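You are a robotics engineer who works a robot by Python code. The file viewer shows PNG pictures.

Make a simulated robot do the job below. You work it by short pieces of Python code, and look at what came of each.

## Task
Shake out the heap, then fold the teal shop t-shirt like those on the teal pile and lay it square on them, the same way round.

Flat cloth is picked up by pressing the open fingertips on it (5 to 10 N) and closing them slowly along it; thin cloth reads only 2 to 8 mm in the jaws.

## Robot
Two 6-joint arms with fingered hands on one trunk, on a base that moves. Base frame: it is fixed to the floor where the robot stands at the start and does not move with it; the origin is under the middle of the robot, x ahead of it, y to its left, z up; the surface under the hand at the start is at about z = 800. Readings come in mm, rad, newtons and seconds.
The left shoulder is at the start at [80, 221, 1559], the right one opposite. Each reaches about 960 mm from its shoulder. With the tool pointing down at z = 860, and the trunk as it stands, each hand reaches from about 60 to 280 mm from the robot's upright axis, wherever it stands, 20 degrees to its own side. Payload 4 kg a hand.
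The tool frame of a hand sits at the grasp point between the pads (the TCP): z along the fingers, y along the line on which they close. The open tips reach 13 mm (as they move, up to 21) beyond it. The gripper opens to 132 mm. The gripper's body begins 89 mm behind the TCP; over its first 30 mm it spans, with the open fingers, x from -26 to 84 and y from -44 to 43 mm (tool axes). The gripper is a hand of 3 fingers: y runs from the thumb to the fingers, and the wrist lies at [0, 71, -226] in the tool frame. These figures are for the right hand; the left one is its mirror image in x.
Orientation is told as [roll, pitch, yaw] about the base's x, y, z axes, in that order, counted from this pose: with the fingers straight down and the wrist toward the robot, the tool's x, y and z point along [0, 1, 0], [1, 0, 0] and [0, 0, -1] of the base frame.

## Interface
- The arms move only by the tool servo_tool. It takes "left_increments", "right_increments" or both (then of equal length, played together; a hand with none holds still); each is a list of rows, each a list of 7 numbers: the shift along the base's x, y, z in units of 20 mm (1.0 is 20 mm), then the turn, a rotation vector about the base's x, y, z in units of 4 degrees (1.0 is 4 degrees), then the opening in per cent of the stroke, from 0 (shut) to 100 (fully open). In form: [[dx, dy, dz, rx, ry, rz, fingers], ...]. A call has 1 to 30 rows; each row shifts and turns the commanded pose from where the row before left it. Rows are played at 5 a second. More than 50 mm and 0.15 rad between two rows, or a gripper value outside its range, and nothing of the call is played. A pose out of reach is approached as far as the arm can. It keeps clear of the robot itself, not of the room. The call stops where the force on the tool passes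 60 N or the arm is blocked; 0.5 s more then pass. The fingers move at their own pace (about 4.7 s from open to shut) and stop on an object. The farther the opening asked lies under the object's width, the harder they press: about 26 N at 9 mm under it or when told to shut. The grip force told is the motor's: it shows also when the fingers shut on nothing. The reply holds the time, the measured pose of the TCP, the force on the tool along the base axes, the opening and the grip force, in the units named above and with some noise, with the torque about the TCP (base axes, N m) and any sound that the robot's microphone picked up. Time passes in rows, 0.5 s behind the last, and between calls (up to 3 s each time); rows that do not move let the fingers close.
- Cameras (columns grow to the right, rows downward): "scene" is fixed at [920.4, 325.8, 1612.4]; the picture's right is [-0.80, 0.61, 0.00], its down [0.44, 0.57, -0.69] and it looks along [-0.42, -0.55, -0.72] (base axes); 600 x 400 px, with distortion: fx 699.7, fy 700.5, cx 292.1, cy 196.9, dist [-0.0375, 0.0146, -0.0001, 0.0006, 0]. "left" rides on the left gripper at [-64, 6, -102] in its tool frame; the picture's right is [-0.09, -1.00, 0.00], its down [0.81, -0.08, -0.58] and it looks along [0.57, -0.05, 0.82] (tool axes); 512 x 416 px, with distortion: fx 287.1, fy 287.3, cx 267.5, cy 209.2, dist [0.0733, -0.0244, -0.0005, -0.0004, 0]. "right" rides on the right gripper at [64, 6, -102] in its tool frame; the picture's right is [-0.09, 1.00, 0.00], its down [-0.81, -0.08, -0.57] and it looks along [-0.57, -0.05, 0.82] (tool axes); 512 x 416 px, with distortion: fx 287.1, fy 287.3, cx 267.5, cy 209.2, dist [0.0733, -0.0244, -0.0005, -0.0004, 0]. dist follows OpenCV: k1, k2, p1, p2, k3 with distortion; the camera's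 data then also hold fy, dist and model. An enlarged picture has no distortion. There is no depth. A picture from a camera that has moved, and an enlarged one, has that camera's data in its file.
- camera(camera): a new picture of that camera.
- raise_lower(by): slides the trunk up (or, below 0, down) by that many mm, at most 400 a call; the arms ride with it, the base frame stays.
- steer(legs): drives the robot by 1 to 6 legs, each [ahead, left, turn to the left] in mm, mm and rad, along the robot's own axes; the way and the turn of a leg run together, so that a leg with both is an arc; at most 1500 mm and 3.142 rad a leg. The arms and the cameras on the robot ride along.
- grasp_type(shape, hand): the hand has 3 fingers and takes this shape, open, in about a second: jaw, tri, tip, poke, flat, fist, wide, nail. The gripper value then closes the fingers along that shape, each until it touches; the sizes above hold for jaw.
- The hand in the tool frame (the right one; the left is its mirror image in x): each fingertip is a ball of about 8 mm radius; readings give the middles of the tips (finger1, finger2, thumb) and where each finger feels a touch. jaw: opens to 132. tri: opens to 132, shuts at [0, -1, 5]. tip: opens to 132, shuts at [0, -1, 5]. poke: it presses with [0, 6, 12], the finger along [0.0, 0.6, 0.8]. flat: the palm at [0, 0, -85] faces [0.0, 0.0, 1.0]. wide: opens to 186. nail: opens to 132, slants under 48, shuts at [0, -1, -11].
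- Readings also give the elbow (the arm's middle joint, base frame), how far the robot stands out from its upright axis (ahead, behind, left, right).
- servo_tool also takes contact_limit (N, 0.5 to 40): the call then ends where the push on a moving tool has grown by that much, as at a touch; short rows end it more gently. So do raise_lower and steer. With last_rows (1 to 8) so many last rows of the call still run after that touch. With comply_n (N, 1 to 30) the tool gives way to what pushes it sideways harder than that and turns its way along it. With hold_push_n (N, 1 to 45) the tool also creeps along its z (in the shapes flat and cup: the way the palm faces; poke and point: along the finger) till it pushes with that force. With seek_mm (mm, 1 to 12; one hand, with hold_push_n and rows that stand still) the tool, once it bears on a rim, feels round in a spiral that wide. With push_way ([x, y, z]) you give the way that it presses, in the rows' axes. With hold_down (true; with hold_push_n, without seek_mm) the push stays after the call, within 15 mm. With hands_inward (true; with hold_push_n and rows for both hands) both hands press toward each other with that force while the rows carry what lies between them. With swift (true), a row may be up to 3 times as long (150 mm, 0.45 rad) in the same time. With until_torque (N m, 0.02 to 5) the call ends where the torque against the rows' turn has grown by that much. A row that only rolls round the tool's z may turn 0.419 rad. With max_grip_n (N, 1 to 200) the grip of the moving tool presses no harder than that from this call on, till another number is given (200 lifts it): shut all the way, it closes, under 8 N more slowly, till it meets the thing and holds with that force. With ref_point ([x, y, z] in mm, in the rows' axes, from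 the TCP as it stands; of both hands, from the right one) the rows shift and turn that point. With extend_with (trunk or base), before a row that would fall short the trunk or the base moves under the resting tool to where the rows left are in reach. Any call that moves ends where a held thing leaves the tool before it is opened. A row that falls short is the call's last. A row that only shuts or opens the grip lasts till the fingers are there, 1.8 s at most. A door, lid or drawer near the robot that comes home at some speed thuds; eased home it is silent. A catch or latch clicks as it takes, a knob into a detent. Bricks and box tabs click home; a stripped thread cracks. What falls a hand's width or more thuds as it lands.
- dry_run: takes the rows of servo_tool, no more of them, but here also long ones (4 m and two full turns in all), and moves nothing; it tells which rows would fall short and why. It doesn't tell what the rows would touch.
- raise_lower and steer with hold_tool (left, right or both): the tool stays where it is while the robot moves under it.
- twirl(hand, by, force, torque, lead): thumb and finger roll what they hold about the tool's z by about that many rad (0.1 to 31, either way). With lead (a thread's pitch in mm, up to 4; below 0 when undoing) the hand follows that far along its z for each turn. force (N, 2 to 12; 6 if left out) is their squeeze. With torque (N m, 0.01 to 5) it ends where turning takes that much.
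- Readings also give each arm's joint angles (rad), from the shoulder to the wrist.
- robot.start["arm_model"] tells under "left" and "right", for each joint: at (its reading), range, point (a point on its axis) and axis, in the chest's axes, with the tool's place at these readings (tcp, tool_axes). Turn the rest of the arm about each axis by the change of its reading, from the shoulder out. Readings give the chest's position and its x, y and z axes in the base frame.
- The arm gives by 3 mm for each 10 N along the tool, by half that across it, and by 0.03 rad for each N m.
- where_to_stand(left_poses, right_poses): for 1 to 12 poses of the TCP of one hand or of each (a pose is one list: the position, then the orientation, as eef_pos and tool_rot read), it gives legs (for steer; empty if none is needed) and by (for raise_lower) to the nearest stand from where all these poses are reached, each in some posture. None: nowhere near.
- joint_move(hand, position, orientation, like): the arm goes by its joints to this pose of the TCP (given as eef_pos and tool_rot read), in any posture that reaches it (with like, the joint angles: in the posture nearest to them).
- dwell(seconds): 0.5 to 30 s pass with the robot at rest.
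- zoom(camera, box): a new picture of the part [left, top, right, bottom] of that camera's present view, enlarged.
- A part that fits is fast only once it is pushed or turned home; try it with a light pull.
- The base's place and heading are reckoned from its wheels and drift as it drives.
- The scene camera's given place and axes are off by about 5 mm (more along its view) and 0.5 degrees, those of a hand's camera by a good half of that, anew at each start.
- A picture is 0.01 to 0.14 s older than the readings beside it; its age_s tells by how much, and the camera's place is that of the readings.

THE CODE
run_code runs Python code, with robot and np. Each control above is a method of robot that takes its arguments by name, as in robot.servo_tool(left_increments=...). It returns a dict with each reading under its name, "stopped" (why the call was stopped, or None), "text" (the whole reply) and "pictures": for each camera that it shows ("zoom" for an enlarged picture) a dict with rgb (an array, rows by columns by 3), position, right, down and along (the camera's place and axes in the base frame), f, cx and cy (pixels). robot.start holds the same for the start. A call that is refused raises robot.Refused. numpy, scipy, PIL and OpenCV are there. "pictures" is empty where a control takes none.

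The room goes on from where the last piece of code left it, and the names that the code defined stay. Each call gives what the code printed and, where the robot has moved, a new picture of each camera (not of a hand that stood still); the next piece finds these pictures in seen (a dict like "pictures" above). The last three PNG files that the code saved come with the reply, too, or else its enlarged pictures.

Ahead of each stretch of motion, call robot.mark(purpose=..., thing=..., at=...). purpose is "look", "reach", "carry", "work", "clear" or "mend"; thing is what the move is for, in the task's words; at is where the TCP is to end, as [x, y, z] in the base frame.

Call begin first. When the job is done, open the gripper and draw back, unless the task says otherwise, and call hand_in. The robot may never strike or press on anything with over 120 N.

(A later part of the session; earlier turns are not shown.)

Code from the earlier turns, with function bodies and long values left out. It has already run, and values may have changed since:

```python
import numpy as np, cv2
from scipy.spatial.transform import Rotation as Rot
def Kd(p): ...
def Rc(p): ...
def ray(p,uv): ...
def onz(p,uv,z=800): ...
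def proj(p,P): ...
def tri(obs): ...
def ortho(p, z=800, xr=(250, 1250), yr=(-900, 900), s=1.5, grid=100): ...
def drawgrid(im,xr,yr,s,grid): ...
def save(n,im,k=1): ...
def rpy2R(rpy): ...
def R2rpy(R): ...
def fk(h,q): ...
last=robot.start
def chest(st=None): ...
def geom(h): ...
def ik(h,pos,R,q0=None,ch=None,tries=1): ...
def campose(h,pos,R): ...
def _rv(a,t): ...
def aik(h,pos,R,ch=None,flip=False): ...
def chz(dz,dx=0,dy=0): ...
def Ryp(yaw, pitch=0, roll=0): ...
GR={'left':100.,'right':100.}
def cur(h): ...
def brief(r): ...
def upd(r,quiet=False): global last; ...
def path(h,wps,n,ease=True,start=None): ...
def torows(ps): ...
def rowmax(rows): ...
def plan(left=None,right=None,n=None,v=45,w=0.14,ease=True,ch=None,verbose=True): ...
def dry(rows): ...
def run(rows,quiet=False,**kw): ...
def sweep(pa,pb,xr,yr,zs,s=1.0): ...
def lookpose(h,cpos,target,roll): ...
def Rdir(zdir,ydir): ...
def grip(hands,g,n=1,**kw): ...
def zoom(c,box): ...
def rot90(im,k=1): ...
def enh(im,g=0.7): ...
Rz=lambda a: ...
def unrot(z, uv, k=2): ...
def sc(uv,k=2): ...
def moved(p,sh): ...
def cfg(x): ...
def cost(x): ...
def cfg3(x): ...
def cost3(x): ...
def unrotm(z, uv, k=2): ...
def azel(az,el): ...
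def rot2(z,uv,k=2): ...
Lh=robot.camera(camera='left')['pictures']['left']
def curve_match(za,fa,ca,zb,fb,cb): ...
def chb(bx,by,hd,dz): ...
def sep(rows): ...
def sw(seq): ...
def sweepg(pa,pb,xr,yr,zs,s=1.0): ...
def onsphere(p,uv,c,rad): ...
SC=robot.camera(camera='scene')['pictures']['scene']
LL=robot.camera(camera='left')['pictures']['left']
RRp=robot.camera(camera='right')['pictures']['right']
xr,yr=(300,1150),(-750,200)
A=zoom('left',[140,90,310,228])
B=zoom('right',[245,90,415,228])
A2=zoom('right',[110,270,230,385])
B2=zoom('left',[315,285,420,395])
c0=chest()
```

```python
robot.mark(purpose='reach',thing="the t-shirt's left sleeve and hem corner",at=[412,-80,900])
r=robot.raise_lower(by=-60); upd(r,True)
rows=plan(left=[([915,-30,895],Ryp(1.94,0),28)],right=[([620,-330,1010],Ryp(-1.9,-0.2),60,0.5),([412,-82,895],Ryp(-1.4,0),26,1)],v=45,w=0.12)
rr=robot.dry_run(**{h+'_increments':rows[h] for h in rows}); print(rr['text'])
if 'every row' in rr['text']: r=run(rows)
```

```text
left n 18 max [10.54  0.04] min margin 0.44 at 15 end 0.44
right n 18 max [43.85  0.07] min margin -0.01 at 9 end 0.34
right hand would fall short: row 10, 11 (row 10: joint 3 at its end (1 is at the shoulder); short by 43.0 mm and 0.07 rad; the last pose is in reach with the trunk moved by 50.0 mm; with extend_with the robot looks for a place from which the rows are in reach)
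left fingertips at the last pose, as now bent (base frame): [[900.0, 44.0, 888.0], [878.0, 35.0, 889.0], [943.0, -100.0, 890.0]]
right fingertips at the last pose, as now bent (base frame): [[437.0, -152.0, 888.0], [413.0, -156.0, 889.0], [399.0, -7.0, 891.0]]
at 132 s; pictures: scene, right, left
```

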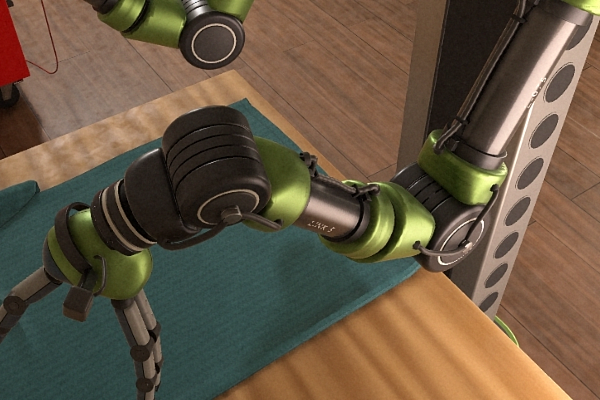

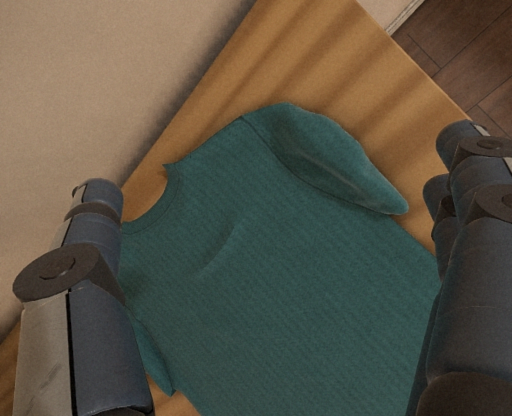

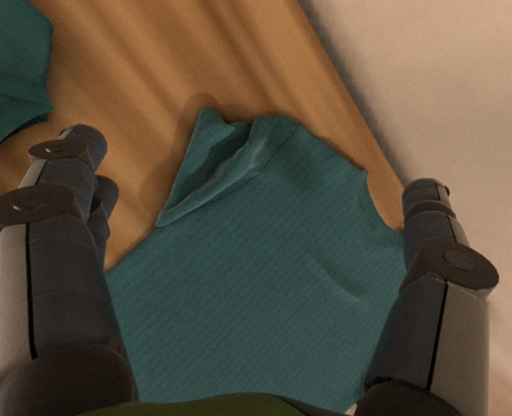

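```python
rows=plan(left=[([915,-30,895],Ryp(1.94,0),28)],right=[([710,-330,950],Ryp(-1.9,-0.15),70,0.42),([560,-160,905],Ryp(-1.55,0),45,0.75),([412,-82,880],Ryp(-1.4,0),26,1)],v=45,w=0.12)
rr=robot.dry_run(**{h+'_increments':rows[h] for h in rows}); print(rr['text'])
if 'every row' in rr['text']: r=run(rows)
```

```text
left n 19 max [9.92 0.04] min margin 0.44 at 16 end 0.44
right n 19 max [42.68  0.08] min margin 0.3 at 7 end 0.35
every row is in reach
left fingertips at the last pose, as now bent (base frame): [[900.0, 43.0, 889.0], [878.0, 35.0, 890.0], [943.0, -100.0, 891.0]]
right fingertips at the last pose, as now bent (base frame): [[437.0, -152.0, 873.0], [414.0, -156.0, 874.0], [400.0, -8.0, 876.0]]
t 136.9 stopped None
  left [915.0, -29.3, 894.5] [0.004, 0.0, 1.943] F [1.0, 0.0, 0.6] w 37.5 gf 0.2
  right [412.1, -80.6, 880.4] [0.002, 0.005, -1.398] F [0.1, -0.3, -0.4] w 34.8 gf 0.1
  base [230.1, -221.4, -0.002] chest [236.1, -216.5, 1363.7]
   left joints allow a turn about the tool's z of: [0.873, -0.873] | right joints allow a turn about the tool's z of: [0.175, -1.047] | stops so far: 1
at 137 s; pictures: scene, right, left
```

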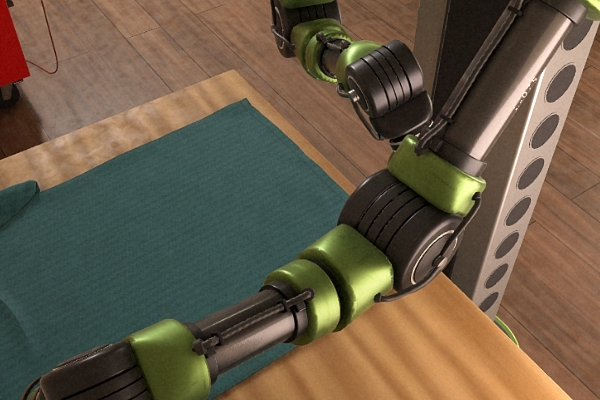

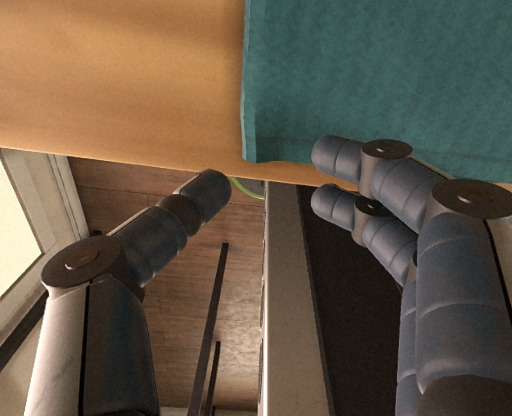

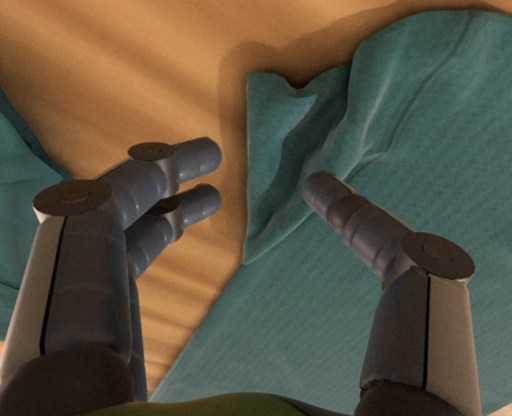

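```python
LL2=robot.camera(camera='left')['pictures']['left']; RR2=robot.camera(camera='right')['pictures']['right']
SC=robot.camera(camera='scene')['pictures']['scene']
print('sleeve corner',tri([(A,sc((345,138))),(LL2,(248,74))]))
print('sleeve under',tri([(A,sc((97,747))),(LL2,(243,263))]))
print('valley',tri([(A,sc((468,217))),(LL2,(293,87))]))
print('ridge end',tri([(A,sc((635,182))),(LL2,(356,42))]))
print('shoulder',tri([(A,sc((858,218))),(LL2,(478,12))]))
print('armhole',tri([(A,sc((660,472))),(LL2,(387,152))]))
print('hem corner',onz(RR2,[(243,160),(245,5),(310,161),(500,182)],796).round().tolist(),'table edge',onz(RR2,[(5,148),(300,182)],793).round().tolist())
print(last['left_fingertips'],last['right_fingertips'])
save('z1',np.hstack([ortho(LL2,800,(750,1100),(-200,100),0.5,50),ortho(RR2,796,(300,650),(-250,50),0.5,50)]))
save('z2',ortho(SC,796,(300,1000),(-750,100),1.0,50))
```

```text
sleeve corner (array([935.6707951 ,  -6.79864063, 803.75433008]), [array([-1.4, -1.2]), array([1.3, 0.6])])
sleeve under (array([797.30827277, -64.71025933, 816.604999  ]), [array([-1. , -0.5]), array([0.5, 0.1])])
valley (array([943.0532502 , -35.82179857, 808.65646633]), [array([-5.1, -2.9]), array([4.3, 0.8])])
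ridge end (array([979.53063498, -57.47099742, 802.07193574]), [array([-5.7, -1.1]), array([ 5.1, -0.9])])
shoulder (array([1016.6113353 , -102.80057134,  808.22794533]), [array([-1.6,  0.7]), array([ 1.9, -1.3])])
armhole (array([ 935.62283029, -111.95751959,  811.46229152]), [array([-2.7, -0.1]), array([ 2.1, -0.3])])
hem corner [[388.0, -64.0, 796.0], [475.0, -63.0, 796.0], [391.0, -112.0, 796.0], [384.0, -249.0, 796.0]] table edge [[380.0, 96.0, 793.0], [372.0, -108.0, 793.0]]
[[-12.2, 25.8, 5.7], [12.0, 26.0, 5.6], [-0.3, -28.8, 4.6]] [[11.5, 24.7, 5.3], [-11.5, 25.0, 5.7], [-0.4, -26.1, 3.8]]
at 137 s; pictures: z1.png, z2.png
```

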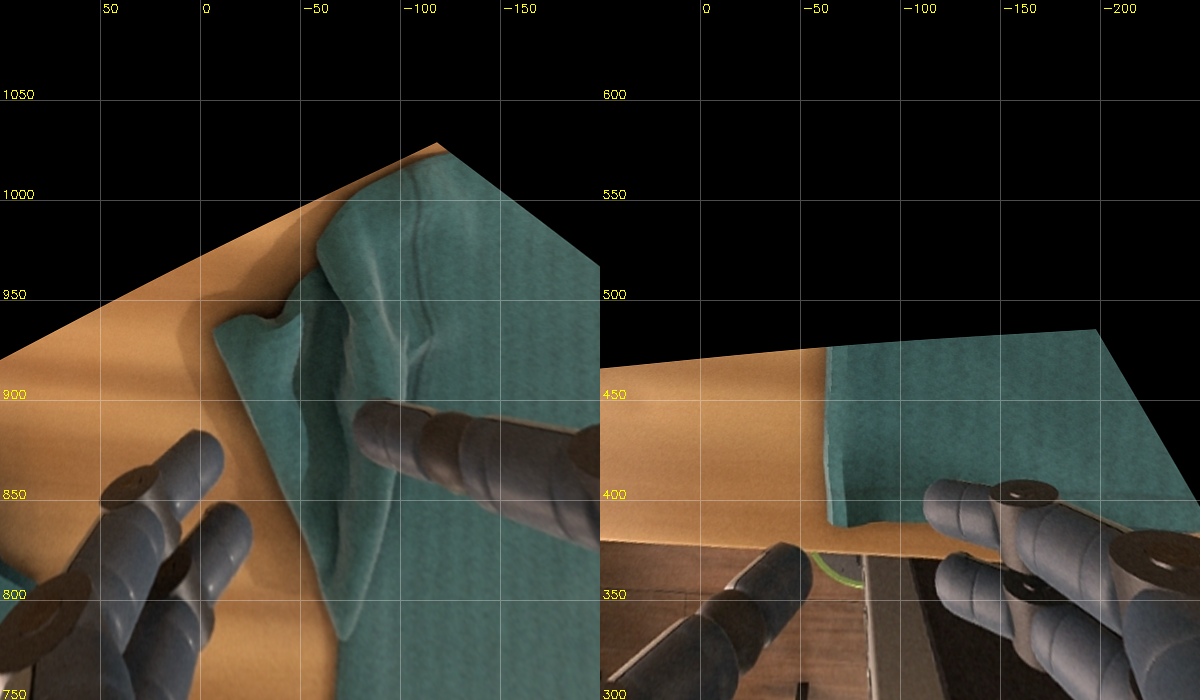

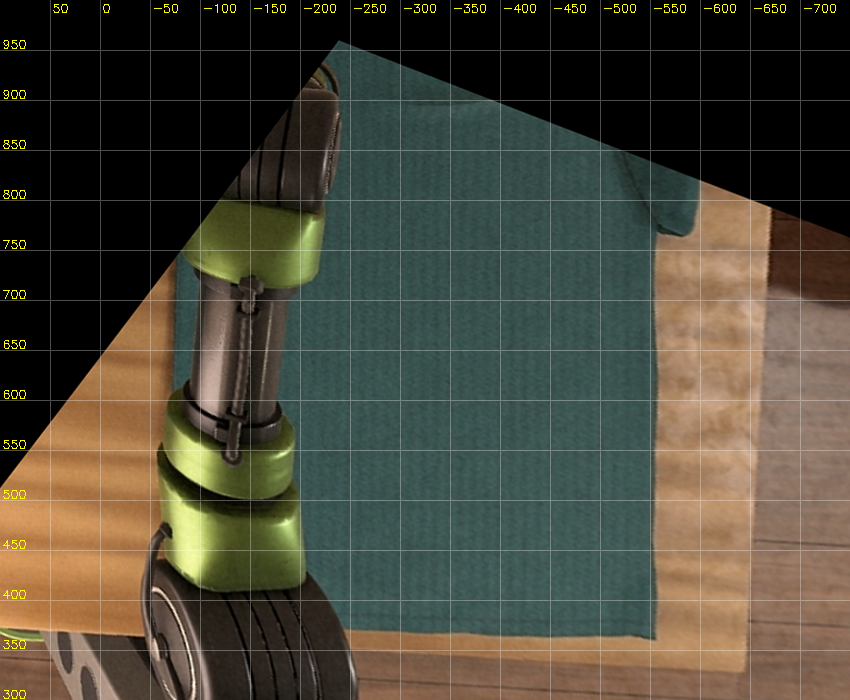

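```python
robot.mark(purpose='reach',thing="the t-shirt's left sleeve and hem corner",at=[412,-75,808])
rows=plan(left=[([907,-21,818],Ryp(1.96,0),23)],right=[([412,-75,818],Ryp(-1.42,0),26)],n=6)
r=run(rows,quiet=True)
r=run({h:[[0,0,0,0,0,0,GR[h]]]*7 for h in('left','right')},hold_push_n=6)
print(r['left_fingertips'],r['right_fingertips'])
```

```text
left n 6 max [17.19  0.  ] min margin 0.45 at 0 end 0.6
right n 6 max [1.392e+01 1.000e-02] min margin 0.36 at 0 end 0.39
t 140.2 stopped None
  left [907.7, -22.0, 816.5] [-0.007, 0.009, 1.95] F [-0.1, 0.3, 6.6] w 31.9 gf 0.1
  right [412.4, -76.1, 816.1] [0.0, -0.004, -1.416] F [-0.5, -0.7, 6.2] w 34.0 gf 0.0
  base [230.1, -221.4, -0.002] chest [234.9, -217.0, 1363.8]
   left joints allow a turn about the tool's z of: [1.222, -1.047] | right joints allow a turn about the tool's z of: [0.175, -1.222] | stops so far: 1 | left_mean force: [0.54, 0.02, 4.18] | right_mean force: [-0.16, -1.08, 5.43]
[[-12.1, 23.0, 6.0], [11.8, 22.8, 6.1], [-0.1, -24.1, 3.3]] [[11.5, 24.7, 5.3], [-11.5, 25.0, 5.7], [-0.4, -26.1, 3.8]]
at 140 s; pictures: scene, right, left
```

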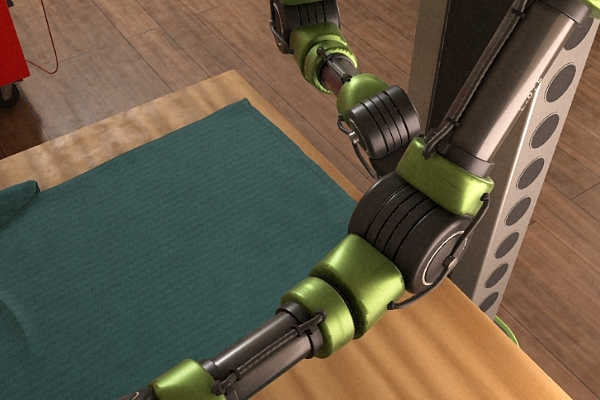

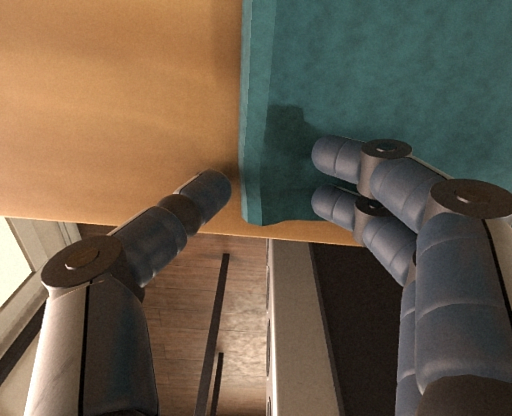

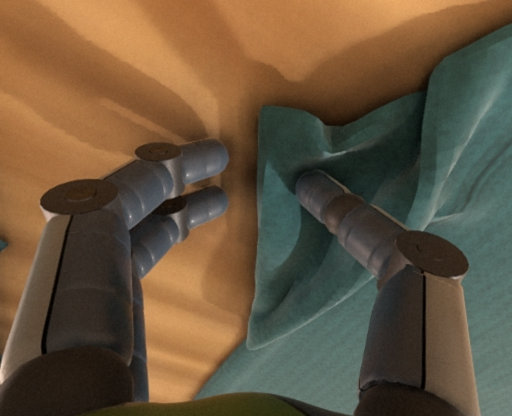

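```python
def closerows(h,shift,n=6,tail=3):
    g0=GR[h]; gs=list(np.linspace(g0,10,n)[1:])+[0]
    gs_prev=[g0]+gs[:-1]; rows=[]
    sh=np.array(shift,float)
    w=np.array([a-b for a,b in zip(gs_prev,gs)]); w=w/w.sum()
    for g_,f in zip(gs[:-1],w[:-1]): rows.append([*(sh*f/20),0,0,0,float(g_)])
    for k in range(tail): rows.append([*(sh*w[-1]/tail/20),0,0,0,0.0])
    rows+= [[0,0,0,0,0,0,0.0]]*3
    return [[float(x) for x in r_] for r_ in rows]
robot.mark(purpose='work',thing="the t-shirt's left sleeve and hem corner (pinch them up)",at=[412,-92,815])
rows={'left':closerows('left',[6,-14,0]),'right':closerows('right',[2,-16,0])}
r=run(rows,hold_push_n=6)
print(r['left_fingertips'],r['right_fingertips'])
```

```text
t 143.0 stopped None
  left [913.7, -35.2, 812.4] [-0.007, 0.004, 1.95] F [-0.4, 1.7, 6.0] w 11.2 gf 25.8
  right [414.1, -90.7, 813.3] [0.0, 0.004, -1.417] F [-1.0, 1.6, 7.4] w 10.8 gf 26.4
  base [230.1, -221.4, -0.002] chest [234.4, -216.6, 1363.8]
   left joints allow a turn about the tool's z of: [1.047, -0.873] | right joints allow a turn about the tool's z of: [0.175, -1.222] | stops so far: 1 | left_mean force: [-0.15, 1.64, 5.43] | right_mean force: [-0.83, 1.42, 6.82]
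[[-11.5, 8.5, 3.4], [12.0, 8.5, 2.2], [-0.6, -6.4, -1.0]] [[11.9, 7.4, 2.9], [-12.3, 6.8, 1.9], [-0.4, -3.9, -0.9]]
at 143 s; pictures: scene, right, left
```

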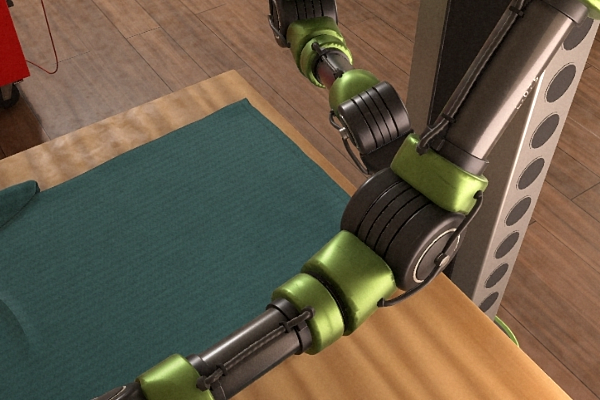

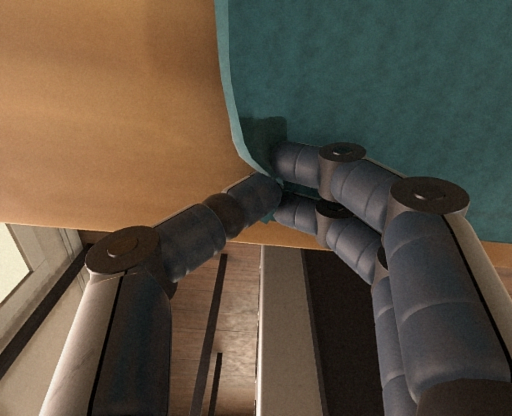

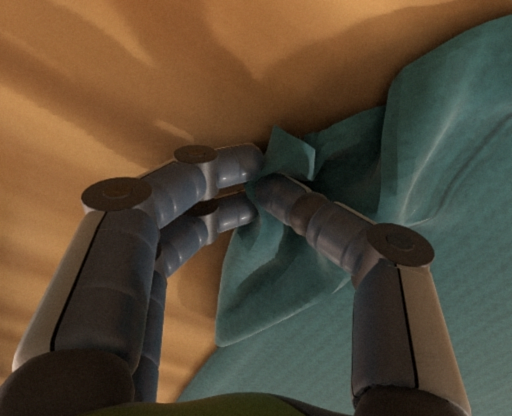

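```python
robot.mark(purpose='work',thing="the t-shirt's left side (fold it onto the back)",at=[412,-245,822])
pl,Rl=cur('left'); pr_,Rr_=cur('right')
rows=plan(left=[(pl+[0,0,30],Rl,0,0.3),([922,-95,930],Ryp(1.8,-0.1),0,1)],right=[(pr_+[0,-3,15],Rr_,0,0.3),([413,-140,862],Ryp(-1.45,0),0,1)],n=8)
r=run(rows)
```

```text
left n 8 max [28.51  0.04] min margin 0.42 at 7 end 0.42
right n 8 max [1.567e+01 1.000e-02] min margin 0.31 at 7 end 0.31
t 145.1 stopped None
  left [922.3, -96.2, 927.5] [-0.092, 0.023, 1.805] F [1.0, 0.1, -1.2] w 10.8 gf 26.2
  right [413.9, -142.0, 859.0] [0.004, -0.002, -1.447] F [0.3, 1.2, -0.8] w 6.8 gf 26.0
  base [230.1, -221.4, -0.002] chest [235.9, -217.2, 1363.7]
   left joints allow a turn about the tool's z of: [0.698, -1.047] | right joints allow a turn about the tool's z of: [0.349, -1.047] | stops so far: 1
at 145 s; pictures: scene, right, left
```

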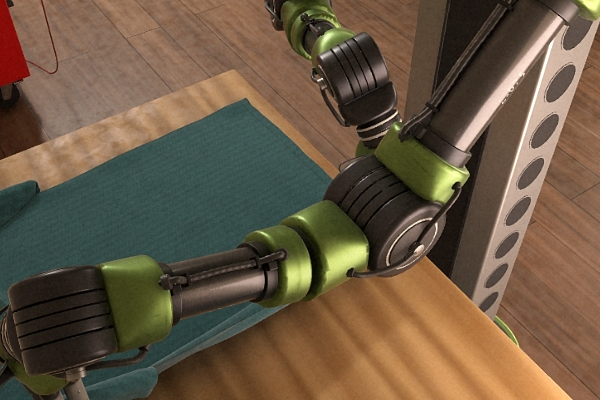

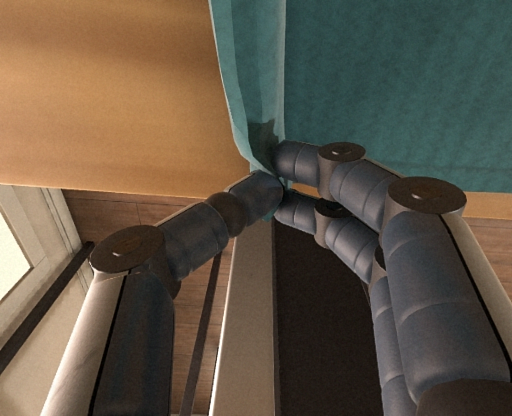

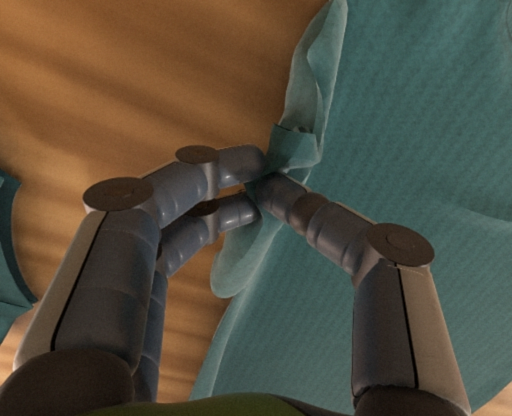

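```python
rows=plan(left=[([925,-200,945],Ryp(1.6,-0.2),0,0.35),([926,-300,890],Ryp(1.45,-0.3),0,0.7),([926,-345,835],Ryp(1.35,-0.38),0,1)],
          right=[([413,-180,866],Ryp(-1.5,0),0,0.35),([413,-218,848],Ryp(-1.55,0),0,0.7),([413,-238,826],Ryp(-1.57,0),0,1)],n=14)
rr=robot.dry_run(**{h+'_increments':rows[h] for h in rows}); print(rr['text'])
if 'every row' in rr['text']:
    r=run(rows)
def maps(z=803,xr=(300,1150),yr=(-750,200),cams=('left','right','scene'),s=1.0):
    P={}
    for i,c in enumerate(cams):
        P[c]=robot.camera(camera=c)['pictures'][c]; save('m%d'%i,ortho(P[c],z,xr,yr,s,50))
    return P
P=maps(806,(300,1100),(-650,50))
```

```text
left n 14 max [30.02  0.06] min margin 0.29 at 13 end 0.29
right n 14 max [1.085e+01 1.000e-02] min margin 0.2 at 6 end 0.23
every row is in reach
left fingertips at the last pose, as now bent (base frame): [[939.0, -340.0, 837.0], [917.0, -335.0, 829.0], [925.0, -350.0, 834.0]]
right fingertips at the last pose, as now bent (base frame): [[424.0, -247.0, 821.0], [400.0, -244.0, 822.0], [413.0, -233.0, 825.0]]
t 150.1 stopped None
  left [925.7, -344.2, 834.3] [-0.372, -0.08, 1.363] F [0.9, 0.3, 0.1] w 10.8 gf 26.0
  right [412.3, -237.3, 825.4] [-0.004, -0.002, -1.574] F [-0.4, 0.3, 0.6] w 6.8 gf 25.8
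  base [230.1, -221.4, -0.002] chest [235.6, -218.4, 1363.7]
   left joints allow a turn about the tool's z of: [0.698, -1.047] | right joints allow a turn about the tool's z of: [0.349, -1.047] | stops so far: 1
at 150 s; pictures: scene, right, left, m0.png, m1.png, m2.png
```

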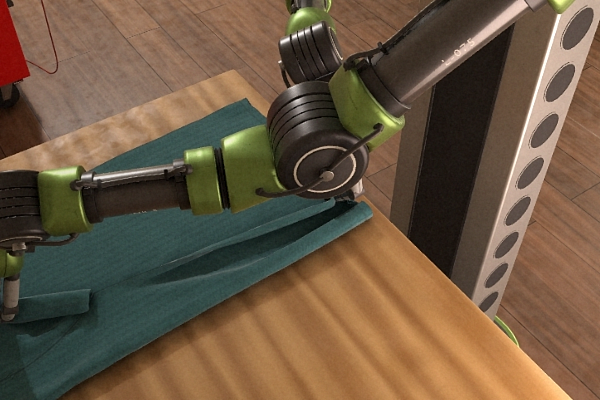

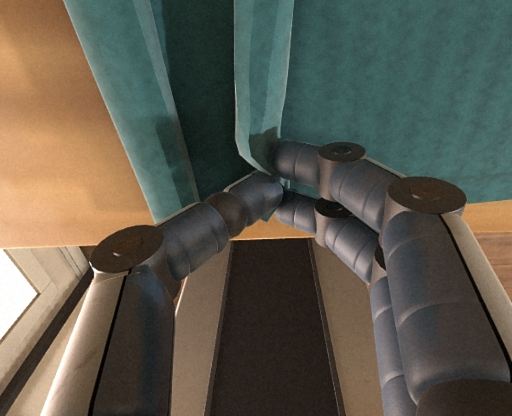

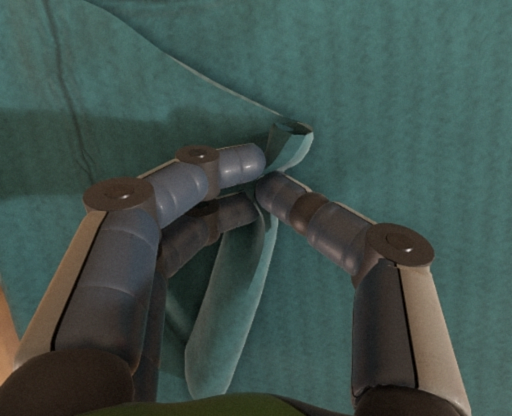

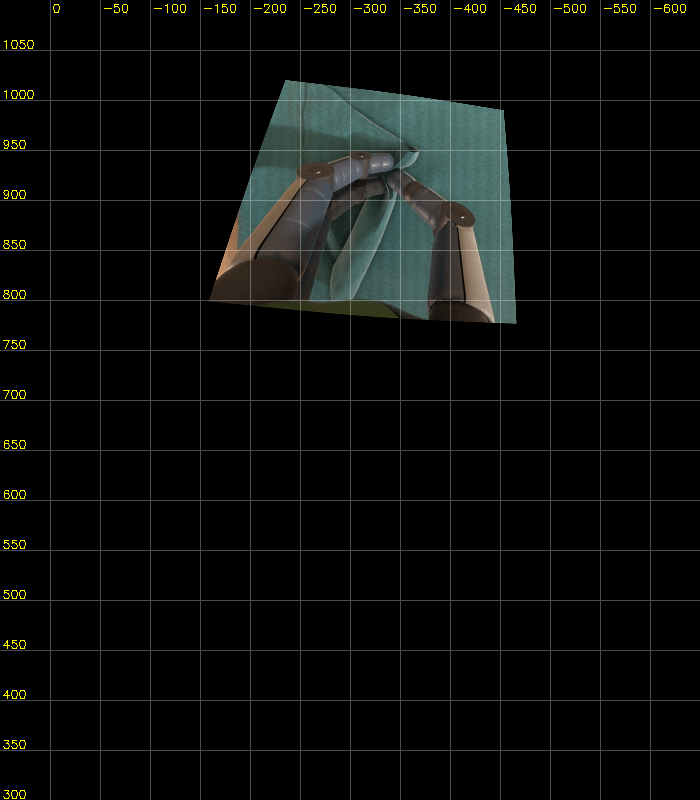

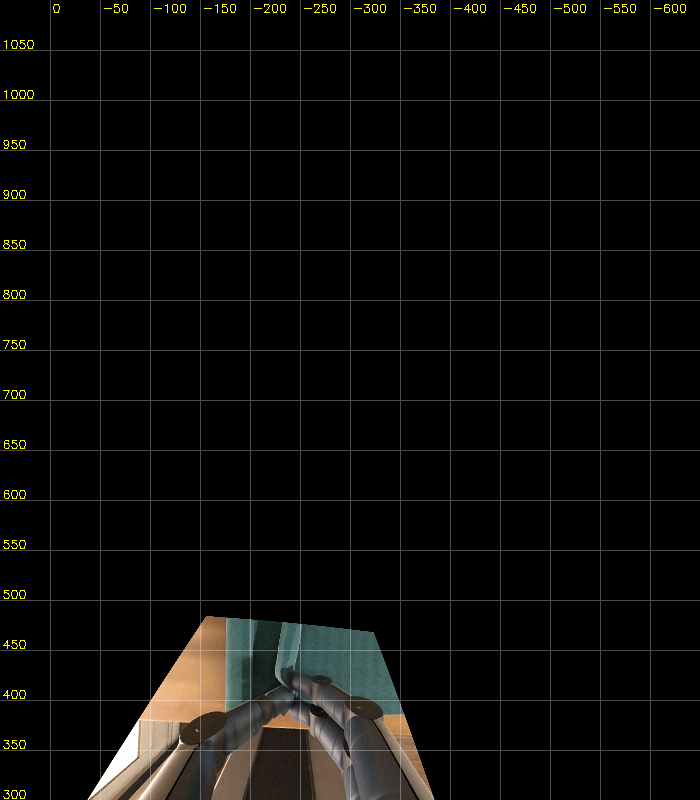

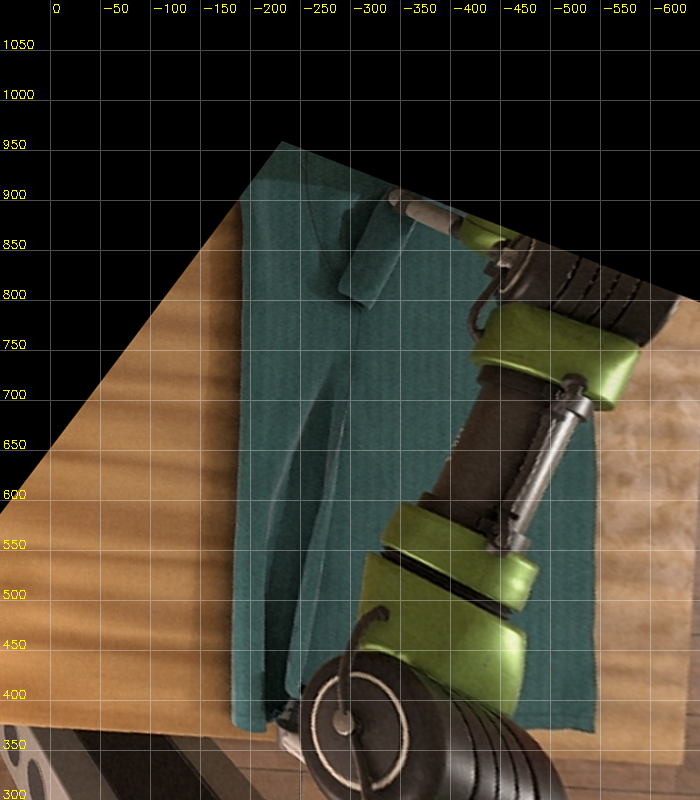

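```python
rows=plan(left=[([925,-290,885],Ryp(1.45,-0.3),0,0.25),([924,-235,915],Ryp(1.55,-0.22),0,0.5),([925,-285,875],Ryp(1.45,-0.3),0,0.75),([926,-314,832],Ryp(1.4,-0.33),0,1)],
          right=[([413,-215,846],Ryp(-1.55,0),0,0.25),([413,-190,858],Ryp(-1.52,0),0,0.5),([413,-214,845],Ryp(-1.55,0),0,0.75),([413,-230,825],Ryp(-1.57,0),0,1)],n=14)
r=run(rows)
P=maps(806,(300,1100),(-650,50))
```

```text
left n 14 max [26.8   0.04] min margin 0.33 at 0 end 0.35
right n 14 max [1.134e+01 1.000e-02] min margin 0.21 at 3 end 0.25
t 153.2 stopped None
  left [926.5, -313.6, 833.1] [-0.325, -0.063, 1.414] F [1.0, 0.6, 0.0] w 10.8 gf 26.7
  right [413.2, -230.6, 825.2] [0.002, 0.0, -1.567] F [-0.2, 0.0, 0.0] w 6.8 gf 26.0
  base [230.1, -221.4, -0.002] chest [235.6, -218.3, 1363.7]
   left joints allow a turn about the tool's z of: [0.698, -1.047] | right joints allow a turn about the tool's z of: [0.349, -1.222] | stops so far: 1
at 153 s; pictures: scene, right, left, m0.png, m1.png, m2.png
```

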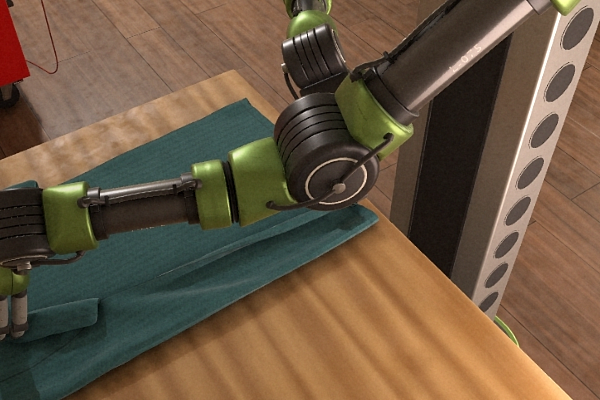

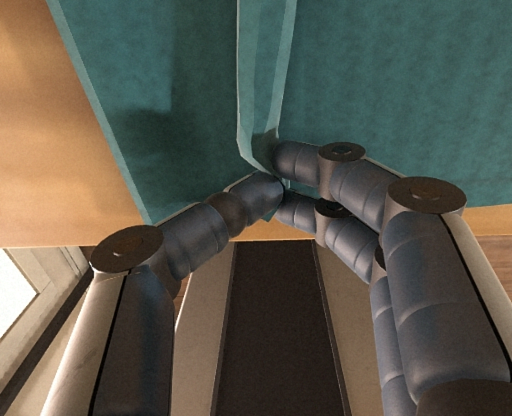

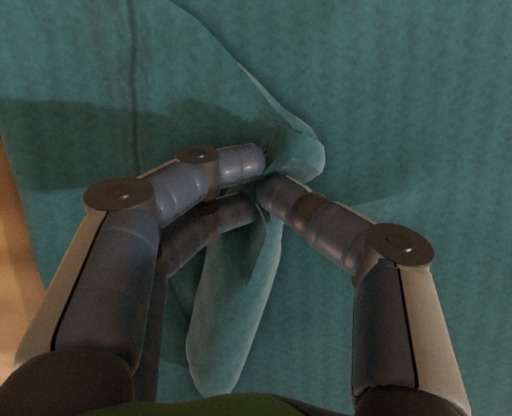

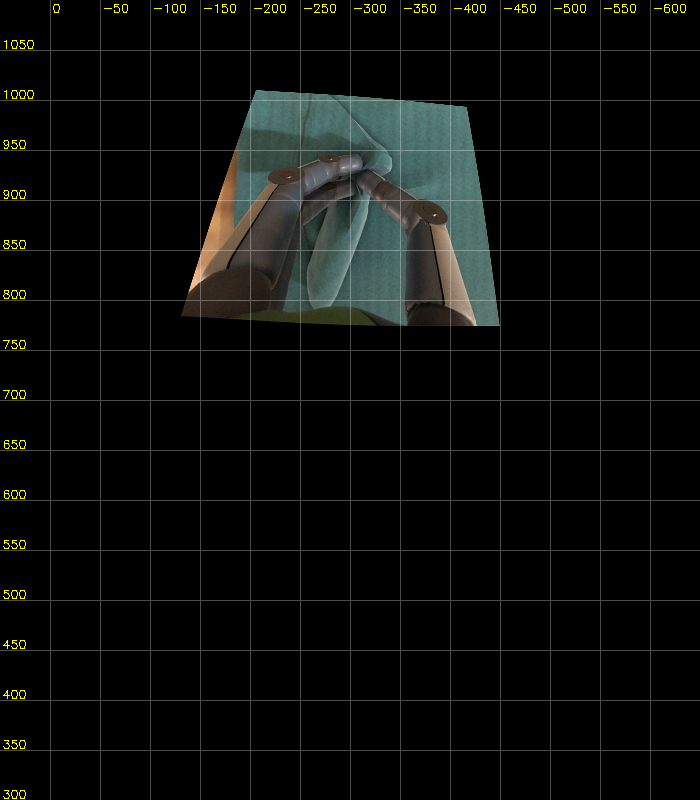

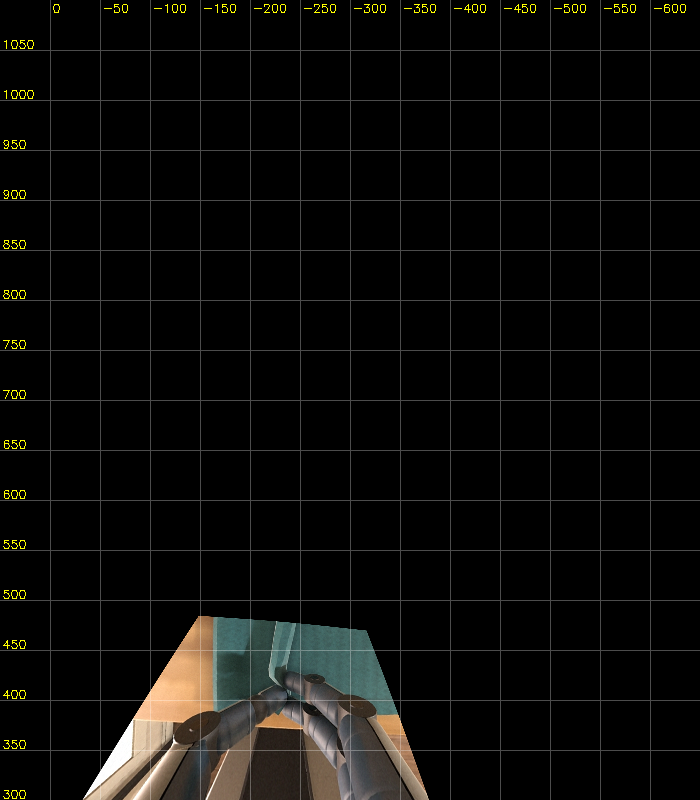

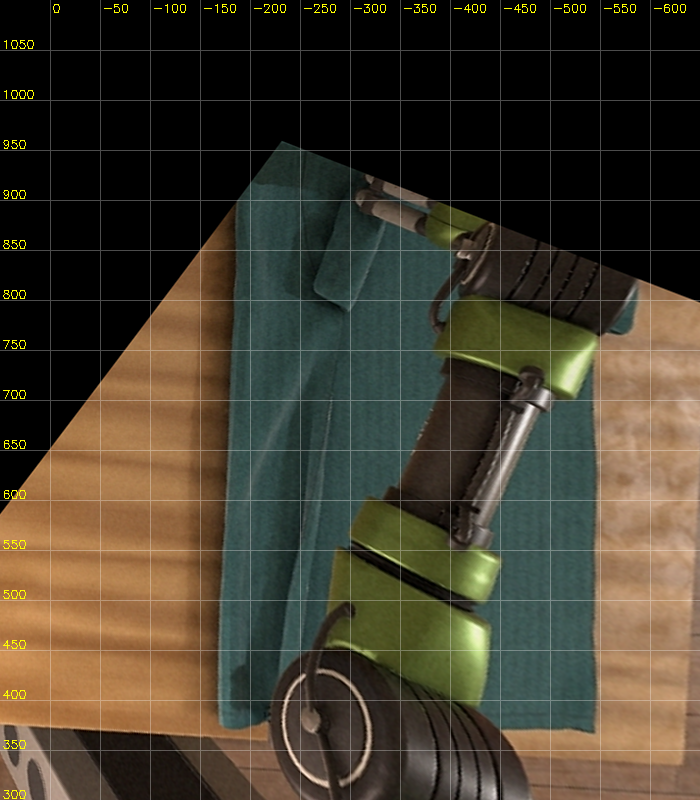

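```python
rows=plan(left=[([927,-340,831],Ryp(1.38,-0.36),0)],right=[([413,-243,824],Ryp(-1.57,0),0)],n=4)
r=run(rows,quiet=True)
robot.mark(purpose='clear',thing="the t-shirt's left side",at=[413,-290,880])
r=grip(['left','right'],25,1,quiet=True)
rows=plan(left=[([927,-375,834],Ryp(1.35,-0.45),28,0.5),([915,-385,900],Ryp(1.35,-0.45),30,1)],right=[([413,-278,828],Ryp(-1.57,0),28,0.5),([425,-290,880],Ryp(-1.57,0),30,1)],n=8)
rr=robot.dry_run(**{h+'_increments':rows[h] for h in rows}); print(rr['text'])
r=run(rows)
```

```text
left n 4 max [8.83 0.01] min margin 0.27 at 3 end 0.27
right n 4 max [4.15 0.  ] min margin 0.24 at 0 end 0.24
left n 8 max [24.73  0.03] min margin 0.24 at 2 end 0.57
right n 8 max [19.87  0.  ] min margin 0.05 at 7 end 0.05
every row is in reach
left fingertips at the last pose, as now bent (base frame): [[932.0, -364.0, 903.0], [911.0, -359.0, 893.0], [911.0, -411.0, 894.0]]
right fingertips at the last pose, as now bent (base frame): [[437.0, -314.0, 875.0], [413.0, -315.0, 875.0], [425.0, -264.0, 876.0]]
t 158.0 stopped None
  left [915.1, -385.1, 899.9] [-0.44, -0.098, 1.37] F [1.6, 1.1, -0.3] w 38.4 gf 0.1
  right [424.6, -290.3, 880.3] [0.0, 0.002, -1.567] F [-0.6, 0.2, -0.8] w 38.7 gf 0.1
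  base [230.1, -221.4, -0.002] chest [235.5, -218.6, 1363.7]
   left joints allow a turn about the tool's z of: [1.222, -1.047] | right joints allow a turn about the tool's z of: [0.524, -0.698] | stops so far: 1
at 158 s; pictures: scene, right, left
```

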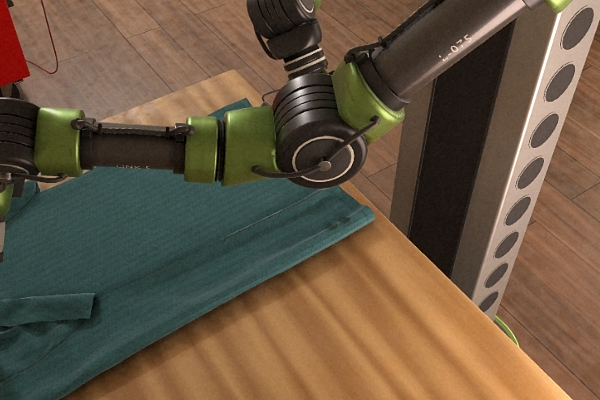

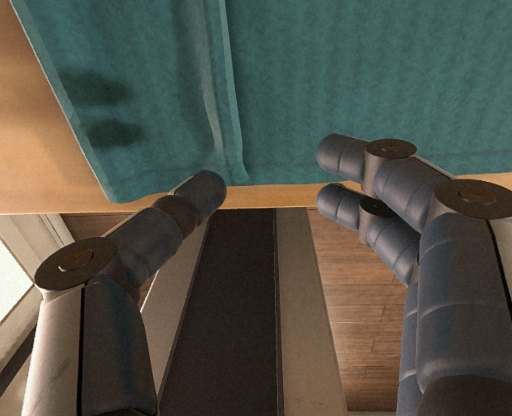

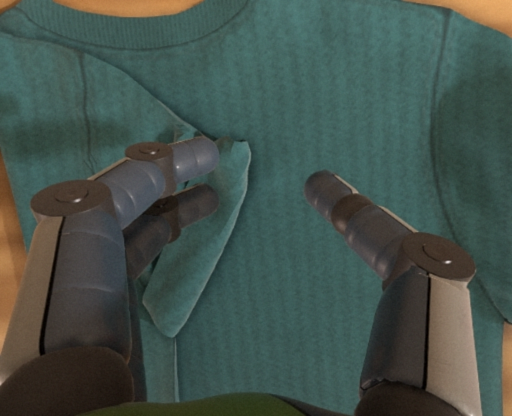

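```python
rows=plan(right=[([560,-400,892],Ryp(-1.57,0),35,0.25),([760,-540,915],Ryp(-1.57,0),35,0.55),([890,-572,925],Ryp(-1.57,0),35,0.8),([890,-572,925],Ryp(-1.57,0),35,1)],
          left=[([800,-300,925],Ryp(1.45,-0.3),30,0.25),([630,-310,915],Ryp(1.45,-0.1),28,0.5),([480,-430,895],Ryp(1.4,0),26,0.78),([404,-538,880],Ryp(1.38,0),26,1)],v=48,w=0.12)
rr=robot.dry_run(**{h+'_increments':rows[h] for h in rows}); print(rr['text'])
if 'every row' in rr['text']:
    robot.mark(purpose='reach',thing="the t-shirt's right sleeve and hem corner",at=[890,-572,925])
    r=run(rows)
    P=maps(803,(300,1100),(-700,-100))
```

```text
left n 21 max [39.82  0.04] min margin 0.26 at 20 end 0.26
right n 21 max [46.93  0.  ] min margin -0.16 at 8 end 0.03
left hand would fall short: row 15, 16, 17, 18, 19, 20, 21 (row 15: the arm would meet the other arm; short by 32.0 mm and 0.017 rad; no clear posture reaches the last pose from here; it does with the base 100.0 mm ahead and 0.0 to the left and the trunk moved by 150.0; with extend_with the robot looks for a place from which the rows are in reach)
right hand would fall short: row 7, 8, 9, 10, 11, 12, 13, 16 (row 7: joint 5 at its end (1 is at the shoulder); short by 45.0 mm and 0.0 rad; another posture of the arm reaches the last pose; with extend_with the robot looks for a place from which the rows are in reach)
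left fingertips at the last pose, as now bent (base frame): [[420.0, -514.0, 875.0], [397.0, -510.0, 875.0], [398.0, -566.0, 876.0]]
right fingertips at the last pose, as now bent (base frame): [[902.0, -599.0, 919.0], [878.0, -599.0, 920.0], [890.0, -543.0, 921.0]]
at 158 s; pictures: scene
```

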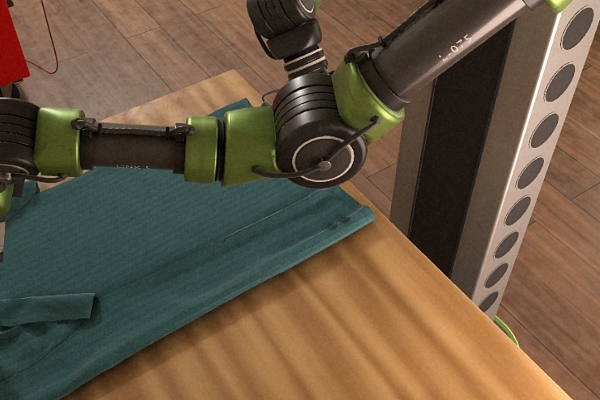

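```python
def links(h,pos,R,ch=None):
    c,A_=ch or chest(); m,q=aik(h,pos,R,ch); p,Rr,pts=fk(h,q)
    W=lambda x:c+A_@x
    return m,[W(pts[1]),W(pts[3]),W(pts[5]),np.array(pos)-100*R[:,2],np.array(pos,float)]
def armdist(a,b):
    def samp(L): return np.vstack([np.linspace(L[i],L[i+1],12) for i in range(len(L)-1)])
    sa,sb=samp(a),samp(b); d=np.linalg.norm(sa[:,None]-sb[None],axis=2); i,j=np.unravel_index(d.argmin(),d.shape); return round(d.min()),int(i//12),int(j//12)
def poses(h,rows_):
    p,R=cur(h); out=[]
    for r_ in rows_:
        p=p+np.array(r_[:3])*20; R=Rot.from_rotvec(np.radians(np.array(r_[3:6])*4)).as_matrix()@R; out.append((p,R))
    return out
print([armdist(links('left',*a)[1],links('right',*b)[1]) for a,b in zip(poses('left',rows['left']),poses('right',rows['right']))])
c0=chest()
for dz in(0,50,90):
  ch=(c0[0]+[0,0,dz],c0[1])
  for lp in(0,-0.25):
   for ry,rp in((-1.57,0),(-1.57,-0.25),(1.57,0),(1.57,-0.2)):
    o_=[]
    for pl,pr in(([404,-538,880],[890,-572,925]),([404,-538,815],[890,-572,818]),([404,-470,862],[890,-480,920]),([404,-402,825],[890,-350,835])):
        ml,La=links('left',pl,Ryp(1.38,lp),ch); mr,Lb=links('right',pr,Ryp(ry,rp),ch); o_.append((round(float(ml),2),round(float(mr),2),armdist(La,Lb)[0]))
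    print(dz,lp,ry,rp,o_)
```

```text
[(223, 0, 2), (226, 1, 2), (235, 1, 2), (247, 1, 2), (258, 1, 2), (225, 2, 2), (189, 2, 2), (173, 3, 2), (186, 3, 3), (217, 3, 3), (225, 2, 1), (200, 2, 1), (170, 2, 0), (157, 2, 0), (158, 2, 0), (150, 2, 0), (134, 1, 0), (121, 1, 0), (114, 1, 0), (113, 1, 0), (113, 1, 0)]
0 0 -1.57 0 [(0.26, 0.03, 113), (0.32, 0.25, 163), (0.29, 0.09, 127), (0.37, 0.39, 152)]
0 0 -1.57 -0.25 [(0.26, 0.13, 69), (0.32, 0.34, 100), (0.29, 0.21, 92), (0.37, 0.52, 112)]
0 0 1.57 0 [(0.26, 0.26, 88), (0.32, 0.49, 124), (0.29, 0.17, 102), (0.37, 0.25, 141)]
0 0 1.57 -0.2 [(0.26, 0.36, 54), (0.32, 0.58, 75), (0.29, 0.26, 69), (0.37, 0.31, 100)]
0 -0.25 -1.57 0 [(0.25, 0.03, 152), (0.25, 0.25, 202), (0.27, 0.09, 163), (0.29, 0.39, 189)]
0 -0.25 -1.57 -0.25 [(0.25, 0.13, 113), (0.25, 0.34, 143), (0.27, 0.21, 127), (0.29, 0.52, 145)]
0 -0.25 1.57 0 [(0.25, 0.26, 133), (0.25, 0.49, 169), (0.27, 0.17, 146), (0.29, 0.25, 185)]
0 -0.25 1.57 -0.2 [(0.25, 0.36, 103), (0.25, 0.58, 124), (0.27, 0.26, 114), (0.29, 0.31, 145)]
50 0 -1.57 0 [(0.3, 0.14, 146), (0.37, 0.0, 236), (0.34, 0.19, 152), (0.42, 0.38, 182)]
50 0 -1.57 -0.25 [(0.3, 0.22, 92), (0.37, 0.41, 138), (0.34, 0.3, 106), (0.42, 0.63, 129)]
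50 0 1.57 0 [(0.3, 0.36, 113), (0.37, 0.27, 168), (0.34, 0.26, 127), (0.42, 0.2, 184)]
50 0 1.57 -0.2 [(0.3, 0.46, 72), (0.37, 0.61, 105), (0.34, 0.36, 83), (0.42, 0.43, 124)]
50 -0.25 -1.57 0 [(0.25, 0.14, 185), (0.25, 0.0, 271), (0.27, 0.19, 190), (0.3, 0.38, 222)]
50 -0.25 -1.57 -0.25 [(0.25, 0.22, 136), (0.25, 0.41, 181), (0.27, 0.3, 144), (0.3, 0.63, 166)]
50 -0.25 1.57 0 [(0.25, 0.36, 159), (0.25, 0.27, 213), (0.27, 0.26, 172), (0.3, 0.2, 227)]
50 -0.25 1.57 -0.2 [(0.25, 0.46, 121), (0.25, 0.61, 155), (0.27, 0.36, 131), (0.3, 0.43, 172)]
90 0 -1.57 0 [(0.34, 0.24, 178), (0.42, -0.21, 283), (0.38, 0.28, 177), (0.47, 0.17, 221)]
90 0 -1.57 -0.25 [(0.34, 0.31, 113), (0.42, 0.18, 184), (0.38, 0.39, 120), (0.47, 0.58, 151)]
90 0 1.57 0 [(0.34, 0.45, 138), (0.42, 0.05, 228), (0.38, 0.35, 150), (0.47, -0.01, 253)]
90 0 1.57 -0.2 [(0.34, 0.54, 88), (0.42, 0.38, 143), (0.38, 0.44, 98), (0.47, 0.32, 159)]
90 -0.25 -1.57 0 [(0.25, 0.24, 217), (0.25, -0.21, 315), (0.27, 0.28, 216), (0.3, 0.17, 261)]
90 -0.25 -1.57 -0.25 [(0.25, 0.31, 157), (0.25, 0.18, 226), (0.27, 0.39, 160), (0.3, 0.58, 188)]
90 -0.25 1.57 0 [(0.25, 0.45, 183), (0.25, 0.05, 268), (0.27, 0.35, 195), (0.3, -0.01, 292)]
90 -0.25 1.57 -0.2 [(0.25, 0.54, 138), (0.25, 0.38, 189), (0.27, 0.44, 147), (0.3, 0.32, 204)]
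at 158 s; pictures: none, as the robot has not moved
```

```python
robot.mark(purpose='reach',thing="the t-shirt's right sleeve and hem corner",at=[885,-572,900])
r=robot.raise_lower(by=40); upd(r)
rows=plan(right=[([560,-390,895],Ryp(-1.9,-0.15),35,0.25),([760,-530,895],Ryp(-1.85,-0.1),35,0.55),([885,-572,900],Ryp(-1.57,0),35,0.8),([885,-572,900],Ryp(-1.57,0),35,1)],
          left=[([800,-270,940],Ryp(1.45,-0.35),30,0.25),([630,-270,920],Ryp(1.45,-0.3),28,0.5),([470,-390,890],Ryp(1.4,-0.3),26,0.78),([404,-520,872],Ryp(1.38,-0.3),26,1)],v=48,w=0.12)
print([armdist(links('left',*a)[1],links('right',*b)[1])[0] for a,b in zip(poses('left',rows['left']),poses('right',rows['right']))])
rr=robot.dry_run(**{h+'_increments':rows[h] for h in rows}); print(rr['text'])
print('wall foot',onz(Lh,[(380,152),(440,145)],0).round(),onz(Lh,[(380,152),(440,145)],60).round())
```

```text
t 159.2 stopped None
  left [914.4, -385.1, 939.0] [-0.44, -0.098, 1.37] F [1.1, 0.9, -0.3] w 38.4 gf 0.0
  right [425.1, -290.1, 919.9] [-0.002, 0.002, -1.567] F [-0.7, 0.5, -0.9] w 38.9 gf 0.0
  base [230.1, -221.4, -0.002] chest [235.7, -218.7, 1403.8]
   stops so far: 1
left n 21 max [4.248e+01 3.000e-02] min margin 0.24 at 20 end 0.24
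right n 21 max [46.64  0.08] min margin 0.05 at 0 end 0.16
[223, 229, 244, 260, 276, 244, 209, 194, 208, 241, 259, 235, 207, 200, 214, 220, 209, 200, 194, 192, 192]
every row is in reach
left fingertips at the last pose, as now bent (base frame): [[422.0, -496.0, 873.0], [399.0, -491.0, 866.0], [400.0, -548.0, 867.0]]
right fingertips at the last pose, as now bent (base frame): [[897.0, -599.0, 894.0], [873.0, -599.0, 895.0], [885.0, -543.0, 896.0]]
wall foot [[ 1089. -1498.     0.]
 [ 1055. -2025.     0.]] [[ 1063. -1437.    60.]
 [ 1031. -1942.    60.]]
at 159 s; pictures: scene, right, left
```

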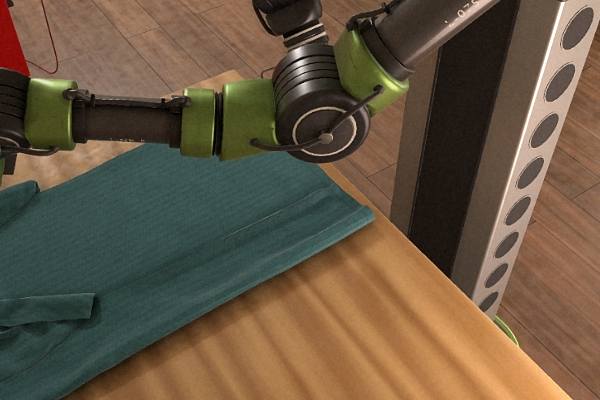

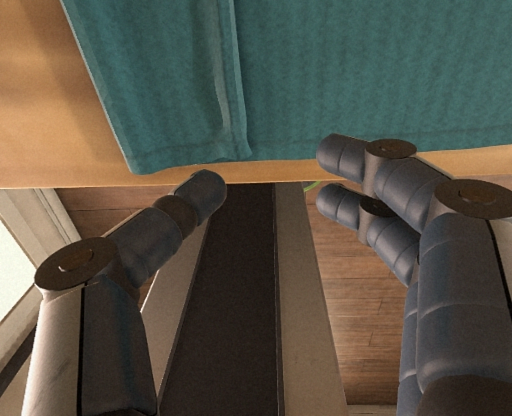

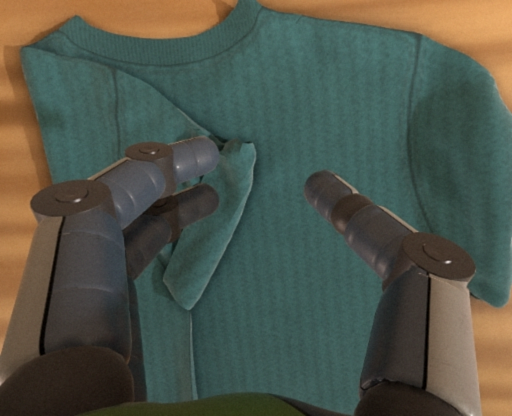

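```python
LA=robot.camera(camera='left')['pictures']['left']; RA=robot.camera(camera='right')['pictures']['right']
print('collar',onz(LA,[(74,16),(250,0),(20,47),(50,180),(418,35)],805).round().tolist()); print('hem',onz(RA,[(132,172),(62,3),(248,158)],806).round().tolist())
r=run(rows)
P=maps(803,(300,1100),(-700,-100))
```

```text
collar [[1059.0, -238.0, 805.0], [1052.0, -380.0, 805.0], [1042.0, -188.0, 805.0], [934.0, -185.0, 805.0], [1009.0, -505.0, 805.0]]
hem [[386.0, -173.0, 806.0], [498.0, -174.0, 806.0], [391.0, -271.0, 806.0]]
t 163.9 stopped None
  left [403.9, -520.2, 872.7] [-0.295, -0.052, 1.389] F [1.5, 1.4, 0.2] w 35.2 gf 0.1
  right [885.0, -571.8, 899.5] [0.002, -0.005, -1.576] F [-1.4, -0.3, -0.6] w 45.3 gf 0.1
  base [230.1, -221.4, -0.002] chest [236.1, -219.3, 1403.8]
   left joints allow a turn about the tool's z of: [1.745, -0.175] | right joints allow a turn about the tool's z of: [1.571, -0.349] | stops so far: 1
at 164 s; pictures: scene, right, left, m0.png, m1.png, m2.png
```

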